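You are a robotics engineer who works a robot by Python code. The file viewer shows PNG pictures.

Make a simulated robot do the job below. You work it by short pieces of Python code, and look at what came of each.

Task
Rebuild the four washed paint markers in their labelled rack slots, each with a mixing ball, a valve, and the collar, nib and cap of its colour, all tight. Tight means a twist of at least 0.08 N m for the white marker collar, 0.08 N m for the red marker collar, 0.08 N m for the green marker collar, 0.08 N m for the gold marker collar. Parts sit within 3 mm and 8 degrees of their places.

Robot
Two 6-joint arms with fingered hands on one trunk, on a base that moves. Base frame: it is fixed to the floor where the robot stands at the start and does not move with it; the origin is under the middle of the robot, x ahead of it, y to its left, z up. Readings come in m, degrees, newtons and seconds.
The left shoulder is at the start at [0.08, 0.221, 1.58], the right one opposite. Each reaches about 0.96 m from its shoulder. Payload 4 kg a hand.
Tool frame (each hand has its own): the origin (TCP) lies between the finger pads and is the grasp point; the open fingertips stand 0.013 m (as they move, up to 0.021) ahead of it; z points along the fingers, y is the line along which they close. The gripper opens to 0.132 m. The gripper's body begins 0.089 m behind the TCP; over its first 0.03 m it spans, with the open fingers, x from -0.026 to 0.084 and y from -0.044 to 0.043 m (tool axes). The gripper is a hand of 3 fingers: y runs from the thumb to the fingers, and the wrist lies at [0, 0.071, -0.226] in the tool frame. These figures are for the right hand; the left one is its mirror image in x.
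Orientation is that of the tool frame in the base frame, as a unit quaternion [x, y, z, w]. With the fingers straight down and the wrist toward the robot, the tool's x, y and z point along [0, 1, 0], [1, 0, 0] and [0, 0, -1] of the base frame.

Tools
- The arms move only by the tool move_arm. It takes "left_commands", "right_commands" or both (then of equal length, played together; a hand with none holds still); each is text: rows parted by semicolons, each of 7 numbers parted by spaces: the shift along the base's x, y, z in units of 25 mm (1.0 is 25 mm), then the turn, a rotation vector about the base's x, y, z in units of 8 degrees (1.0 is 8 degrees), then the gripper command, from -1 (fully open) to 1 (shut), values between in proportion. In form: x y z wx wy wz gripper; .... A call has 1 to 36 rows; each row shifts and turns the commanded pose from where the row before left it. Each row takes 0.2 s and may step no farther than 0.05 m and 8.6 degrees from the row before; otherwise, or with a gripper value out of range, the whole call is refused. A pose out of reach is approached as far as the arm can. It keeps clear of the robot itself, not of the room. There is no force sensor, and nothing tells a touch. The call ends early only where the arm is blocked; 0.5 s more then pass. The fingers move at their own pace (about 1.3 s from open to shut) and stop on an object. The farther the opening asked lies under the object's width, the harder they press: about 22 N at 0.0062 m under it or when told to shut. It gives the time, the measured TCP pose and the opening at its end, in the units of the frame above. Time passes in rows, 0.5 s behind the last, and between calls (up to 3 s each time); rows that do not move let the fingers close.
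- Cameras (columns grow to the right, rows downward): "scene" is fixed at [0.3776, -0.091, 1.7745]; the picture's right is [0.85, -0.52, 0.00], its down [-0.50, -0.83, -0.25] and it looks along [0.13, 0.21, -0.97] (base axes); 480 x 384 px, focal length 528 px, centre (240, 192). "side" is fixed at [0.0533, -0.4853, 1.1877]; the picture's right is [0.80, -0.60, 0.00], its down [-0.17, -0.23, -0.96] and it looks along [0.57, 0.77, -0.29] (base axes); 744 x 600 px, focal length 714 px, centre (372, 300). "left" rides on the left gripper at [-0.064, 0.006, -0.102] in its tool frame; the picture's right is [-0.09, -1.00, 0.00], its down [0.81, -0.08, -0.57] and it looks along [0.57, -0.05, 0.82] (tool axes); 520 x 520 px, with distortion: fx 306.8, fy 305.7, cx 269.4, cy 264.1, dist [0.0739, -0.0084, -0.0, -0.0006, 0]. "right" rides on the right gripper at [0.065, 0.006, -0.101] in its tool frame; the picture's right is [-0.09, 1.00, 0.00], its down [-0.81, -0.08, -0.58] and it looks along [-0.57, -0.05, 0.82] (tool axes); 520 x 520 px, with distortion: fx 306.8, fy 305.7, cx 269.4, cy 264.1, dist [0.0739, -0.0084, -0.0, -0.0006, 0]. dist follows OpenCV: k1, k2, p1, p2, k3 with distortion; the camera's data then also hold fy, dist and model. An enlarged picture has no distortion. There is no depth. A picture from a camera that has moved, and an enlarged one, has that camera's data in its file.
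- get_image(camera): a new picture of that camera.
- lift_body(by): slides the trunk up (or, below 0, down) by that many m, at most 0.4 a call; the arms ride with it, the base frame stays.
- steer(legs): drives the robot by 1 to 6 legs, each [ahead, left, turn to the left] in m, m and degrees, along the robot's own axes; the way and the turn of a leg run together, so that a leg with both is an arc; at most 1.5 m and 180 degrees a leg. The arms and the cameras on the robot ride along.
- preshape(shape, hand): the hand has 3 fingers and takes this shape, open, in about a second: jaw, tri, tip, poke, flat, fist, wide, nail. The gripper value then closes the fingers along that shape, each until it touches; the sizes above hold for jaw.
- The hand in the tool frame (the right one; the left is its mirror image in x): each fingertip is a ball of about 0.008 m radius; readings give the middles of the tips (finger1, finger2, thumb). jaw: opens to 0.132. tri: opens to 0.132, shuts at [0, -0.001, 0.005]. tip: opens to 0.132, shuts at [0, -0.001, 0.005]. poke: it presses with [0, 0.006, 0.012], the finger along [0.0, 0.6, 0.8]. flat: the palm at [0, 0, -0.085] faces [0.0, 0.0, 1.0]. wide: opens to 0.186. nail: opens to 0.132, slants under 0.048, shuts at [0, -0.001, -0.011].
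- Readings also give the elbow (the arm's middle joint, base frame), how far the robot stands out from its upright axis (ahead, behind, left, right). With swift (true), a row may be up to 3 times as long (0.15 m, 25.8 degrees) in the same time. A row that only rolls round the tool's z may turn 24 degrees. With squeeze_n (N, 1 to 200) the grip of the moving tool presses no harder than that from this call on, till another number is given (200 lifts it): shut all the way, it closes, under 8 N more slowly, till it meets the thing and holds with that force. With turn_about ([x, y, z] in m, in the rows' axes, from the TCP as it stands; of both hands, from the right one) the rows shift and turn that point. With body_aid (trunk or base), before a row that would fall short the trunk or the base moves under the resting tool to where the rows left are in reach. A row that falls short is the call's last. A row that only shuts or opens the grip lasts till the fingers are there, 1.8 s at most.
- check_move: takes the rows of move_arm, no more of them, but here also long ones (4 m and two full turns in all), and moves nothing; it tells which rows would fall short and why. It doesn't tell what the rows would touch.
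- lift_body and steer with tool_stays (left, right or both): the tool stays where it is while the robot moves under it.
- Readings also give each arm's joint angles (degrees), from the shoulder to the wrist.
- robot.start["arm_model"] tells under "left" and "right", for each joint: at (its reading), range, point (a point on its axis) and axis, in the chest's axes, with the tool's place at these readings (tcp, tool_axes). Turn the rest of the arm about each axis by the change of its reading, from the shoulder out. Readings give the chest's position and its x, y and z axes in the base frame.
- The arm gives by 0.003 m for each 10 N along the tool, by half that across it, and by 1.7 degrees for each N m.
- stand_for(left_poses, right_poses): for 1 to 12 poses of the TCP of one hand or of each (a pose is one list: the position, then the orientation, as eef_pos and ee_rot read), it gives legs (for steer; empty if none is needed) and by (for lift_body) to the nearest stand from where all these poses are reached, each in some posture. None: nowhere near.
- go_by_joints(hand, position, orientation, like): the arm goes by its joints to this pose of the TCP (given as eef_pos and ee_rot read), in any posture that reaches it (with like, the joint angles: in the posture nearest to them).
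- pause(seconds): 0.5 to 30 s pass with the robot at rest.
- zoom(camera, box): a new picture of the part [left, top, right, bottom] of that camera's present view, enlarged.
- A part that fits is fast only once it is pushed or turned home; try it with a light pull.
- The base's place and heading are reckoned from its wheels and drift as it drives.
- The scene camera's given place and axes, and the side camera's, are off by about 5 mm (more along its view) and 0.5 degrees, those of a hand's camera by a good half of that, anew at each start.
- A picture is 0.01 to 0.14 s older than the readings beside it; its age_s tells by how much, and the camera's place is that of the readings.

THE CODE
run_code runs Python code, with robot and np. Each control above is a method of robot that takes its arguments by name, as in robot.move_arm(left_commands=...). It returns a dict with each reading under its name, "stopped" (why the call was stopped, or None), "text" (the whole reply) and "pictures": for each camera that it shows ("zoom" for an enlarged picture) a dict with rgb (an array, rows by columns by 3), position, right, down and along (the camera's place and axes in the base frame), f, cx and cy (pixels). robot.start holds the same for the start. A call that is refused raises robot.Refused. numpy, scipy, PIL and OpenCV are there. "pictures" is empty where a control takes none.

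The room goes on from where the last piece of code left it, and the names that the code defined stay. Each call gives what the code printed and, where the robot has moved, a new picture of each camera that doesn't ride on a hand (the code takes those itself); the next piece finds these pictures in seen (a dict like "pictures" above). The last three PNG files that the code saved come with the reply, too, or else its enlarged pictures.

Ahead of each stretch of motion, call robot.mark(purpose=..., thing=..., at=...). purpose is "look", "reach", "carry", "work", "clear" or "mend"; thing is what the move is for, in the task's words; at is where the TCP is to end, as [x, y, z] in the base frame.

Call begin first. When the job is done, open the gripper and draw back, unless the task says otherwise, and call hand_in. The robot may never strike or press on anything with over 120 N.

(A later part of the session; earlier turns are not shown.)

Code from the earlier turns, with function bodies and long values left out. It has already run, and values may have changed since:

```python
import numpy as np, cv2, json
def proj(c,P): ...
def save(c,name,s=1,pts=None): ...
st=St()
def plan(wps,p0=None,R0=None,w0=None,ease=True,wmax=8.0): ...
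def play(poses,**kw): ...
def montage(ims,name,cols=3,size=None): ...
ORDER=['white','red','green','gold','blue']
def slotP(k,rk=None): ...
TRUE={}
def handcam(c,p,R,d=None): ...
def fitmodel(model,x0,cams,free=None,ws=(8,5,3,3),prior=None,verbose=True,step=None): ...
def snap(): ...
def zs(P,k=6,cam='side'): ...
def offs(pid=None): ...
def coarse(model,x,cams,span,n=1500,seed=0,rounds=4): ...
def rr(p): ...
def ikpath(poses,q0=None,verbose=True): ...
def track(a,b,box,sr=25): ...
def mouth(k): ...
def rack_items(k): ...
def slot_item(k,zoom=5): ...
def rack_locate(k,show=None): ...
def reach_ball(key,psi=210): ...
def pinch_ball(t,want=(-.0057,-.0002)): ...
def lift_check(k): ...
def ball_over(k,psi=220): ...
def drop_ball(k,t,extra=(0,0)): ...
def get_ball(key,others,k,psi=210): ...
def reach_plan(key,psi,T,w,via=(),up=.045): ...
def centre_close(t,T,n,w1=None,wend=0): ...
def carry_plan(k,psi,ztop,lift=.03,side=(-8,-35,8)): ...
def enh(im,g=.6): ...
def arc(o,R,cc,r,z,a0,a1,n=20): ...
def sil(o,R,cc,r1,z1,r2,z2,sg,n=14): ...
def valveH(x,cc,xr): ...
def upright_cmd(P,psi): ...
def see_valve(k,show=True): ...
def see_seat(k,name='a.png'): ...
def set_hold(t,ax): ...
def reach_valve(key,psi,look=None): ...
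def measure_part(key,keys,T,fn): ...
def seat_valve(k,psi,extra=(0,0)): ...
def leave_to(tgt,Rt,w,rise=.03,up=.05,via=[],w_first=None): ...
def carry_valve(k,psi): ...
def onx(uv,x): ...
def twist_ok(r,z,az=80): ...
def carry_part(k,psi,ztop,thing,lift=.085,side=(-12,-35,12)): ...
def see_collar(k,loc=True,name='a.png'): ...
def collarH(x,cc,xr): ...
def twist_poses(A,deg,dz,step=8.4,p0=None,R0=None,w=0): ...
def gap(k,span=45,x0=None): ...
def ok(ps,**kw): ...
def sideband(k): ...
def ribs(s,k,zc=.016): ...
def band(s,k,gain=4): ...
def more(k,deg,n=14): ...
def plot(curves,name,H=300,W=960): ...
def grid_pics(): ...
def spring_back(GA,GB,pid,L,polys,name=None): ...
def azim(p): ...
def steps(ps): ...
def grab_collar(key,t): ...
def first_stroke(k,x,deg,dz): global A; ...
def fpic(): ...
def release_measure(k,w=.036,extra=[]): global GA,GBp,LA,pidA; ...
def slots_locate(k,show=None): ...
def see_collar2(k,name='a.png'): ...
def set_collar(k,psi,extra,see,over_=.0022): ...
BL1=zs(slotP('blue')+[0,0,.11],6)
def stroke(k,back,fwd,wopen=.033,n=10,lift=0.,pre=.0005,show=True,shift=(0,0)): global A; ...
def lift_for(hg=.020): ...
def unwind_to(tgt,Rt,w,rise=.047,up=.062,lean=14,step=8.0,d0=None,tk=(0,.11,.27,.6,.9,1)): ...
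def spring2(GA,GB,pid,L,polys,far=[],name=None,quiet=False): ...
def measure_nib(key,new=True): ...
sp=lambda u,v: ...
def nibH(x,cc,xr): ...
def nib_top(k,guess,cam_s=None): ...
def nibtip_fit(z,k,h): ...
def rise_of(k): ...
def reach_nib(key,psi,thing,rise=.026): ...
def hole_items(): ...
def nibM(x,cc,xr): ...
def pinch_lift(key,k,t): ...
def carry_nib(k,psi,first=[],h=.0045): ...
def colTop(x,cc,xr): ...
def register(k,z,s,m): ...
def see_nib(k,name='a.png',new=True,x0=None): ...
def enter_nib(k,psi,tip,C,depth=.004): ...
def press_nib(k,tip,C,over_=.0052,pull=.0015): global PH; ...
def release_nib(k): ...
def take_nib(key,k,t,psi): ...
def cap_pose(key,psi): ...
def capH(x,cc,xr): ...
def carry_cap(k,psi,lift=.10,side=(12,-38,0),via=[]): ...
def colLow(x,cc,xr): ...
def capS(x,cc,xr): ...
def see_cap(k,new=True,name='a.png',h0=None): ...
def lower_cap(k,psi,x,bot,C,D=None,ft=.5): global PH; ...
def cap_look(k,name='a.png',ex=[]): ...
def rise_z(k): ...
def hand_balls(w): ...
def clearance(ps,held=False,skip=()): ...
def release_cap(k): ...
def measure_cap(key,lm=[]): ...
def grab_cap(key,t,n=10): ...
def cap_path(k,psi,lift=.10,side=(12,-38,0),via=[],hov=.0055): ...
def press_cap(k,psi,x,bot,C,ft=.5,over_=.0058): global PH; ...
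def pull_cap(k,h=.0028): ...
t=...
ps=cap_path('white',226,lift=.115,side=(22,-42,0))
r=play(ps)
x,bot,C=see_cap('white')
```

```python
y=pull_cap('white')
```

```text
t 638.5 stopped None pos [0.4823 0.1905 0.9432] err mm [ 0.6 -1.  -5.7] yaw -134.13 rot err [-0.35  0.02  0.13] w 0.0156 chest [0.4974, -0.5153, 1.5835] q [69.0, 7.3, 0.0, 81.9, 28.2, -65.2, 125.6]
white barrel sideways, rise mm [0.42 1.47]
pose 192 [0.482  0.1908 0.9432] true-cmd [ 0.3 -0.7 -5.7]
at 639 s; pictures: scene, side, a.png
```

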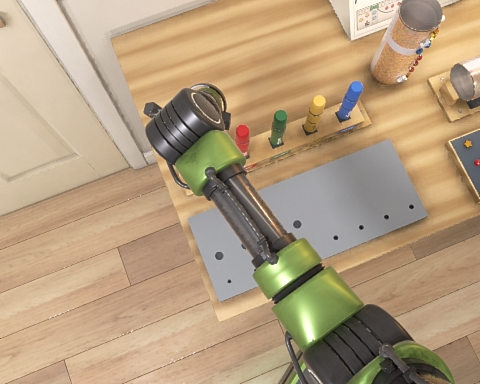

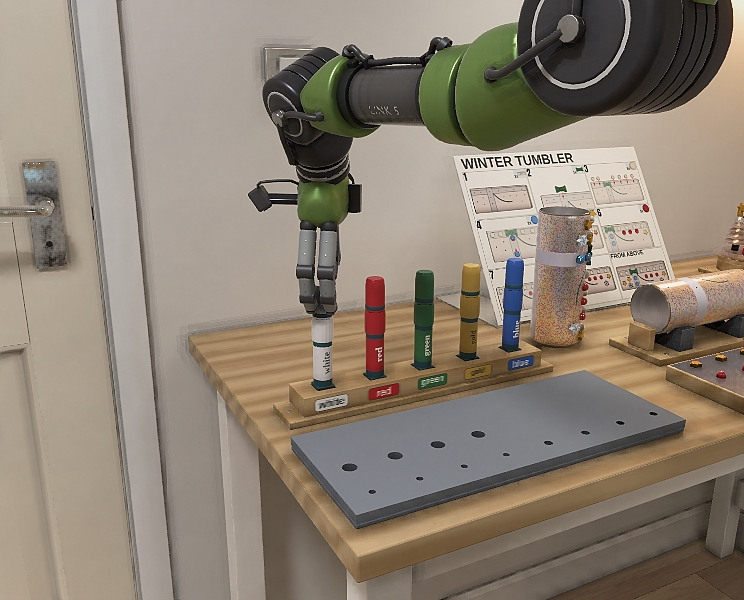

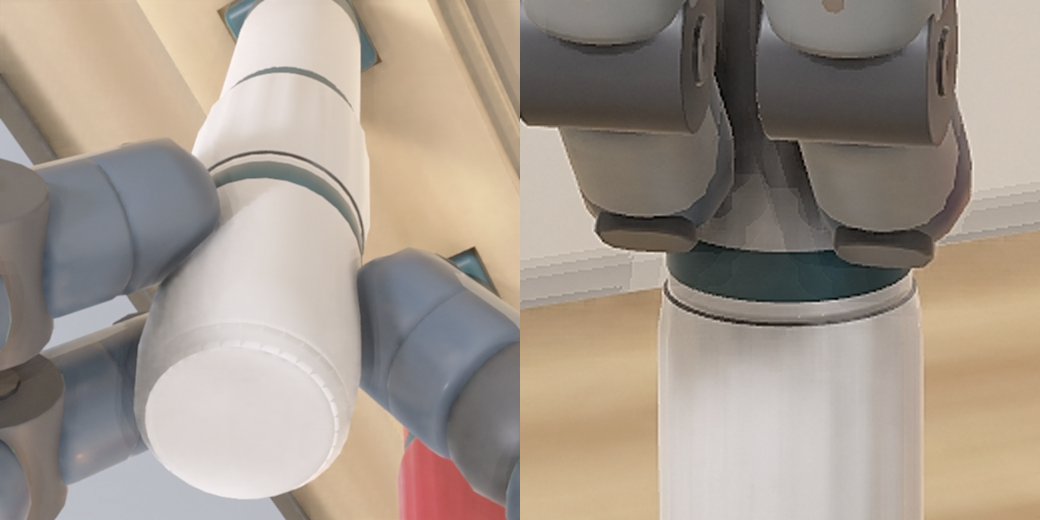

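```python
release_cap('white');rise_z('white');snap();offs()
a=st.p+[0,0,.06];tg=np.array([.485,.07,1.05])
ps=plan([dict(p=a,v=.016,r=.02),dict(p=tg,w=.132,v=.03)]);ps+=[ps[-1]];ikpath(ps);clearance(ps)
if ok(ps):
    robot.mark(purpose='clear',thing='white cap',at=rr(tg));r=play(ps)
```

```text
t 639.8 stopped None pos [0.482  0.1901 0.9421] err mm [ 0.3 -1.4 -4.6] yaw -134.13 rot err [-0.35  0.02  0.13] w 0.0361 chest [0.4973, -0.5153, 1.5835] q [69.0, 7.4, 0.0, 81.6, 28.3, -65.0, 125.4]
white barrel sideways, rise mm [-0.73 -0.01]
pose 193 [0.4816 0.1909 0.9425] true-cmd [-0.1 -0.6 -4.2]
ik err 0.0000 min [ 69. -10.   0.  84.  26. -83. 127.] max [ 69.   7.   0. 119.  28. -67. 134.] dq [0. 4. 0. 6. 0. 3. 1.]
{'white': (np.float64(6.1), 0, 1)}
t 642.4 stopped None pos [0.4835 0.0678 1.0438] err mm [-1.5 -2.2 -6.2] yaw -134.24 rot err [-0.31  0.13  0.02] w 0.1303 chest [0.4973, -0.5157, 1.5835] q [70.0, -10.9, 0.0, 118.4, 26.1, -81.9, 133.3]
at 642 s; pictures: scene, side, 1738_zoom.png
```

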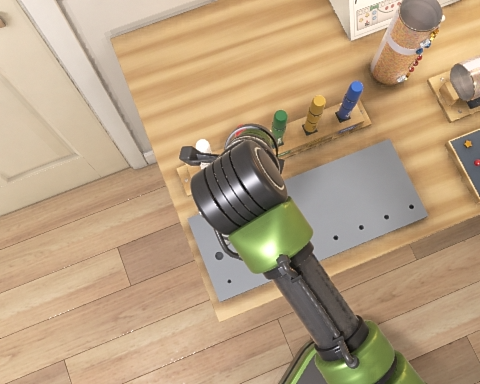

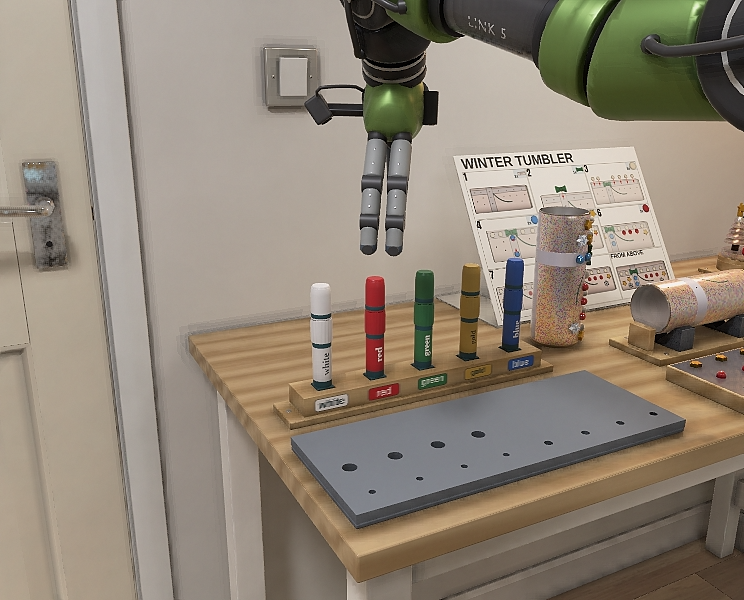

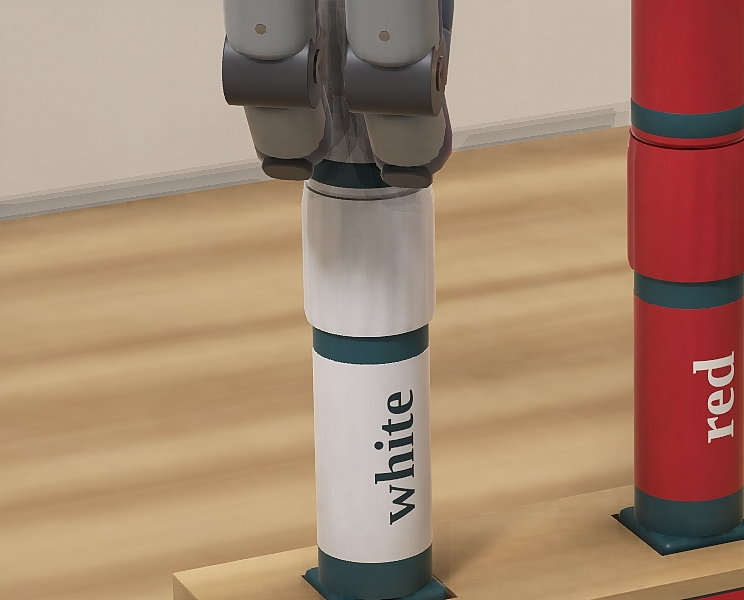

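```python
ims=[];I=np.eye(3)
for k in ORDER:
    m=mouth(k);s=zs(m+[0,0,-.003],4.2);e=np.array(s['right']);e[2]=0;e/=np.linalg.norm(e)
    def mk(y,cc,yr):
        o=np.r_[m[:2],.9595]+e*y[0]+[0,0,y[1]];return [arc(o,I,cc,.0094,0,140,220),arc(o,I,cc,.012,-.0331,-60,60),arc(o,I,cc,.012,-.0382,-60,60),sil(o,I,cc,.012,-.012,.012,-.03,1),sil(o,I,cc,.012,-.012,.012,-.03,-1)]
    y=coarse(mk,np.zeros(2),[s],[.002,.0015],n=400);y=fitmodel(mk,y,[s],ws=(4,3,2),verbose=False)
    yb=rise_z(k);print('   cap sideways %.2f mm, top %.4f, cap over barrel %.2f mm'%(y[0]*1e3,.9595+y[1],(y[1]-yb[1])*1e3))
    c=proj(s,m+[0,0,-.012])[0];im=np.pad(s['rgb'],((100,100),(0,0),(0,0)));ims.append(im[int(c[1])+100-310:int(c[1])+100+310,int(c[0])-100:int(c[0])+100])
save(cv2.resize(np.hstack(ims),None,fx=1.4,fy=1.4,interpolation=cv2.INTER_CUBIC),'a.png')
BL2=zs(slotP('blue')+[0,0,.11],6);print(track(BL1,BL2,(350,215,430,270)))
z1=robot.zoom(camera='side',box=[180,250,700,560])['pictures']['zoom']['rgb'];save(z1,'b.png')
snap();z2=robot.zoom(camera='scene',box=[130,40,450,330])['pictures']['zoom']['rgb'];montage([st.L['rgb'],z2],'c.png',2)
```

```text
white barrel sideways, rise mm [-0.74  0.01]
   cap sideways -0.82 mm, top 0.9608, cap over barrel 1.30 mm
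red barrel sideways, rise mm [0.31 0.02]
   cap sideways 0.21 mm, top 0.9609, cap over barrel 1.36 mm
green barrel sideways, rise mm [-0.1  -0.04]
   cap sideways -0.10 mm, top 0.9608, cap over barrel 1.32 mm
gold barrel sideways, rise mm [-0.12 -0.12]
   cap sideways -0.20 mm, top 0.9607, cap over barrel 1.36 mm
blue barrel sideways, rise mm [-0.09 -0.08]
   cap sideways -0.12 mm, top 0.9608, cap over barrel 1.37 mm
[-0.0171  0.0186]
pose 194 [0.4829 0.0683 1.0441] true-cmd [-2.1 -1.7 -5.9]
at 642 s; pictures: a.png, b.png, c.png
```

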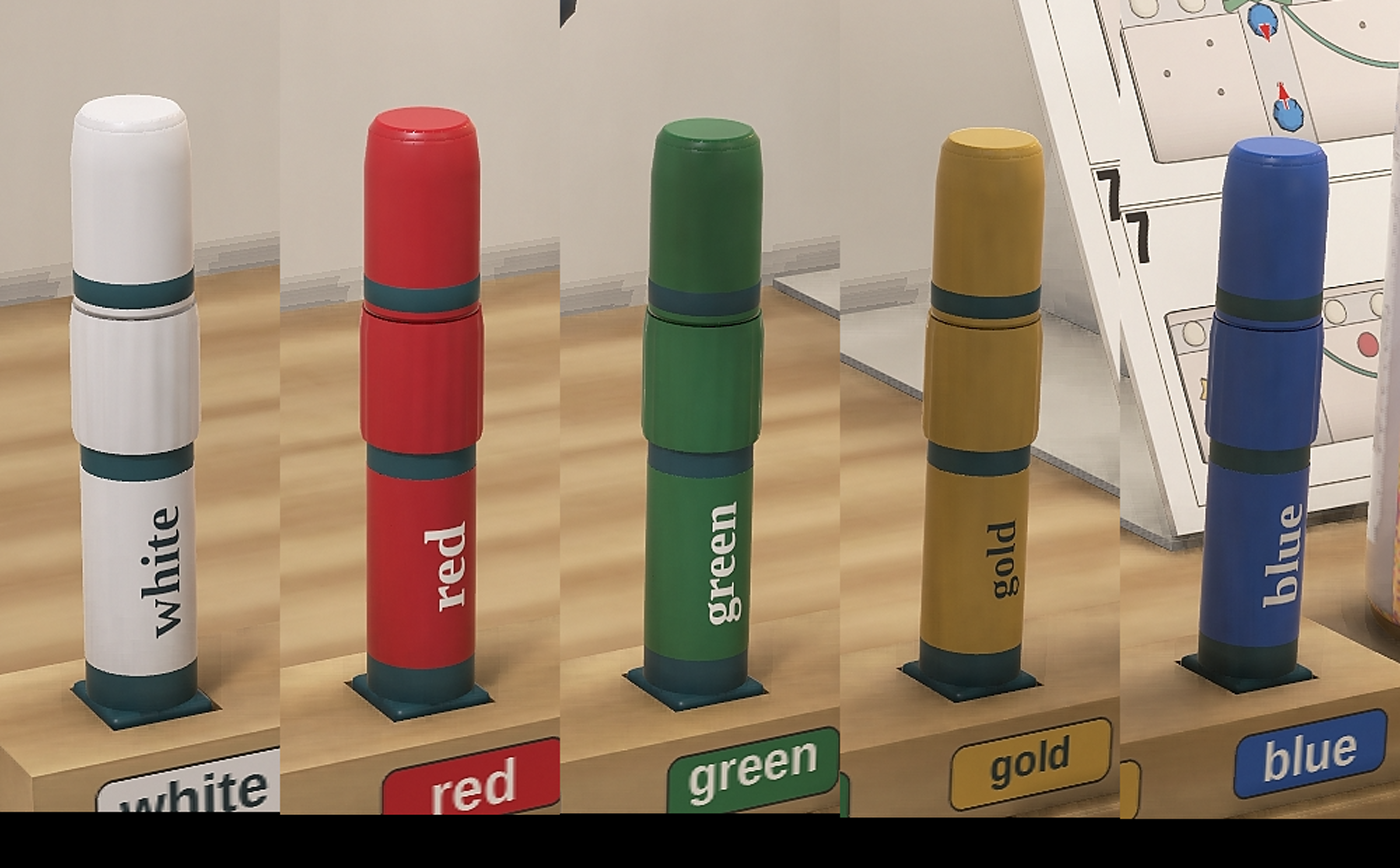

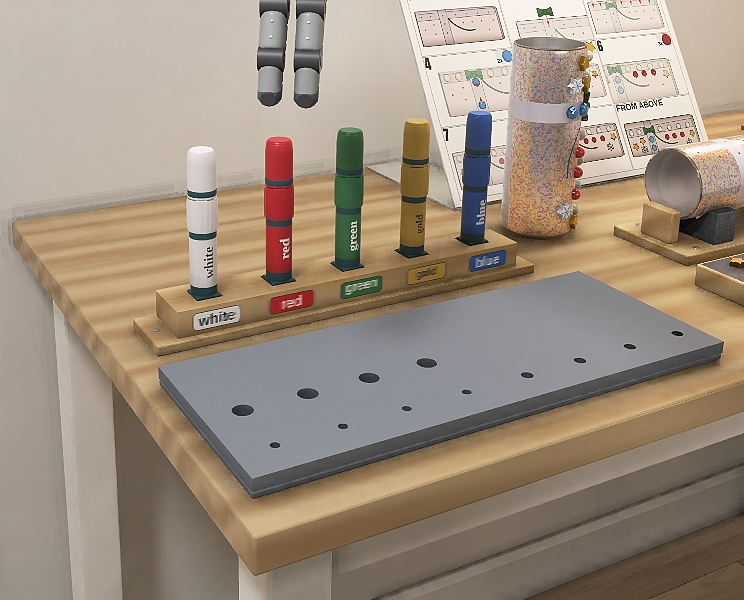

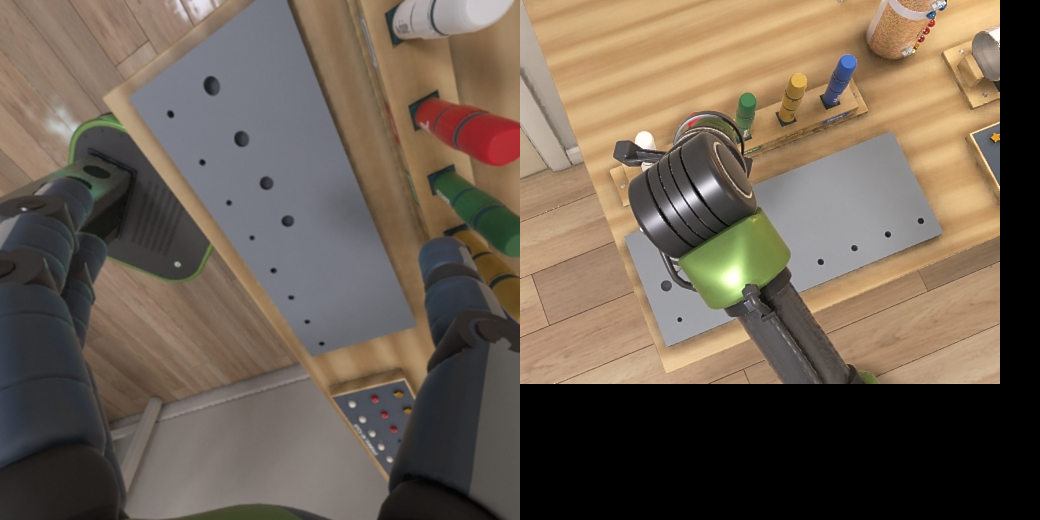

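```python
z1=robot.zoom(camera='left',box=[133,220,223,310])['pictures']['zoom']['rgb']
z2=robot.zoom(camera='left',box=[50,95,230,275])['pictures']['zoom']['rgb']
montage([z1,z2],'a.png',2)
c=handcam(st.L,*TRUE[st.pid]);print(c['position'])
```

```text
[0.4386 0.1149 1.1494]
at 642 s; pictures: a.png
```

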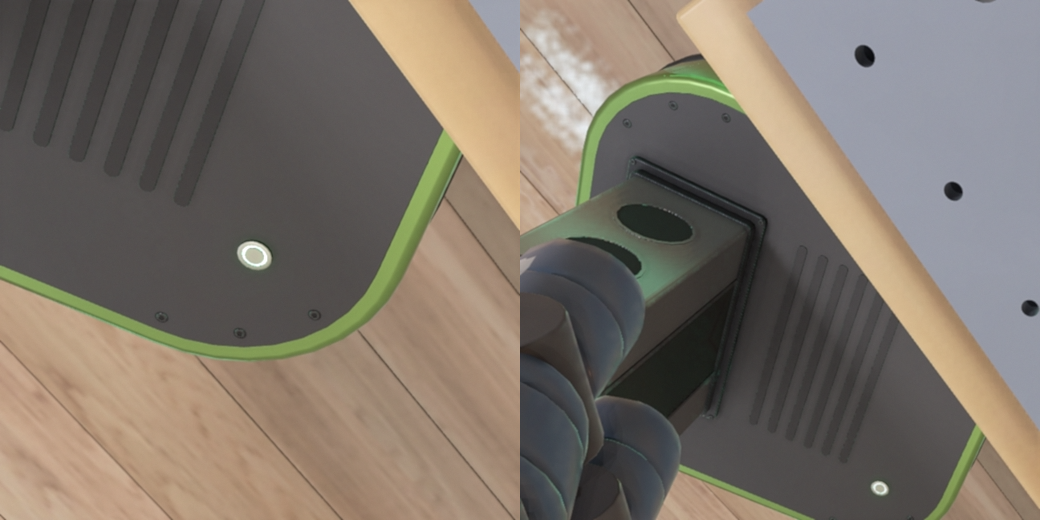

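Request:
hand_in()

```text
Handed in.
```

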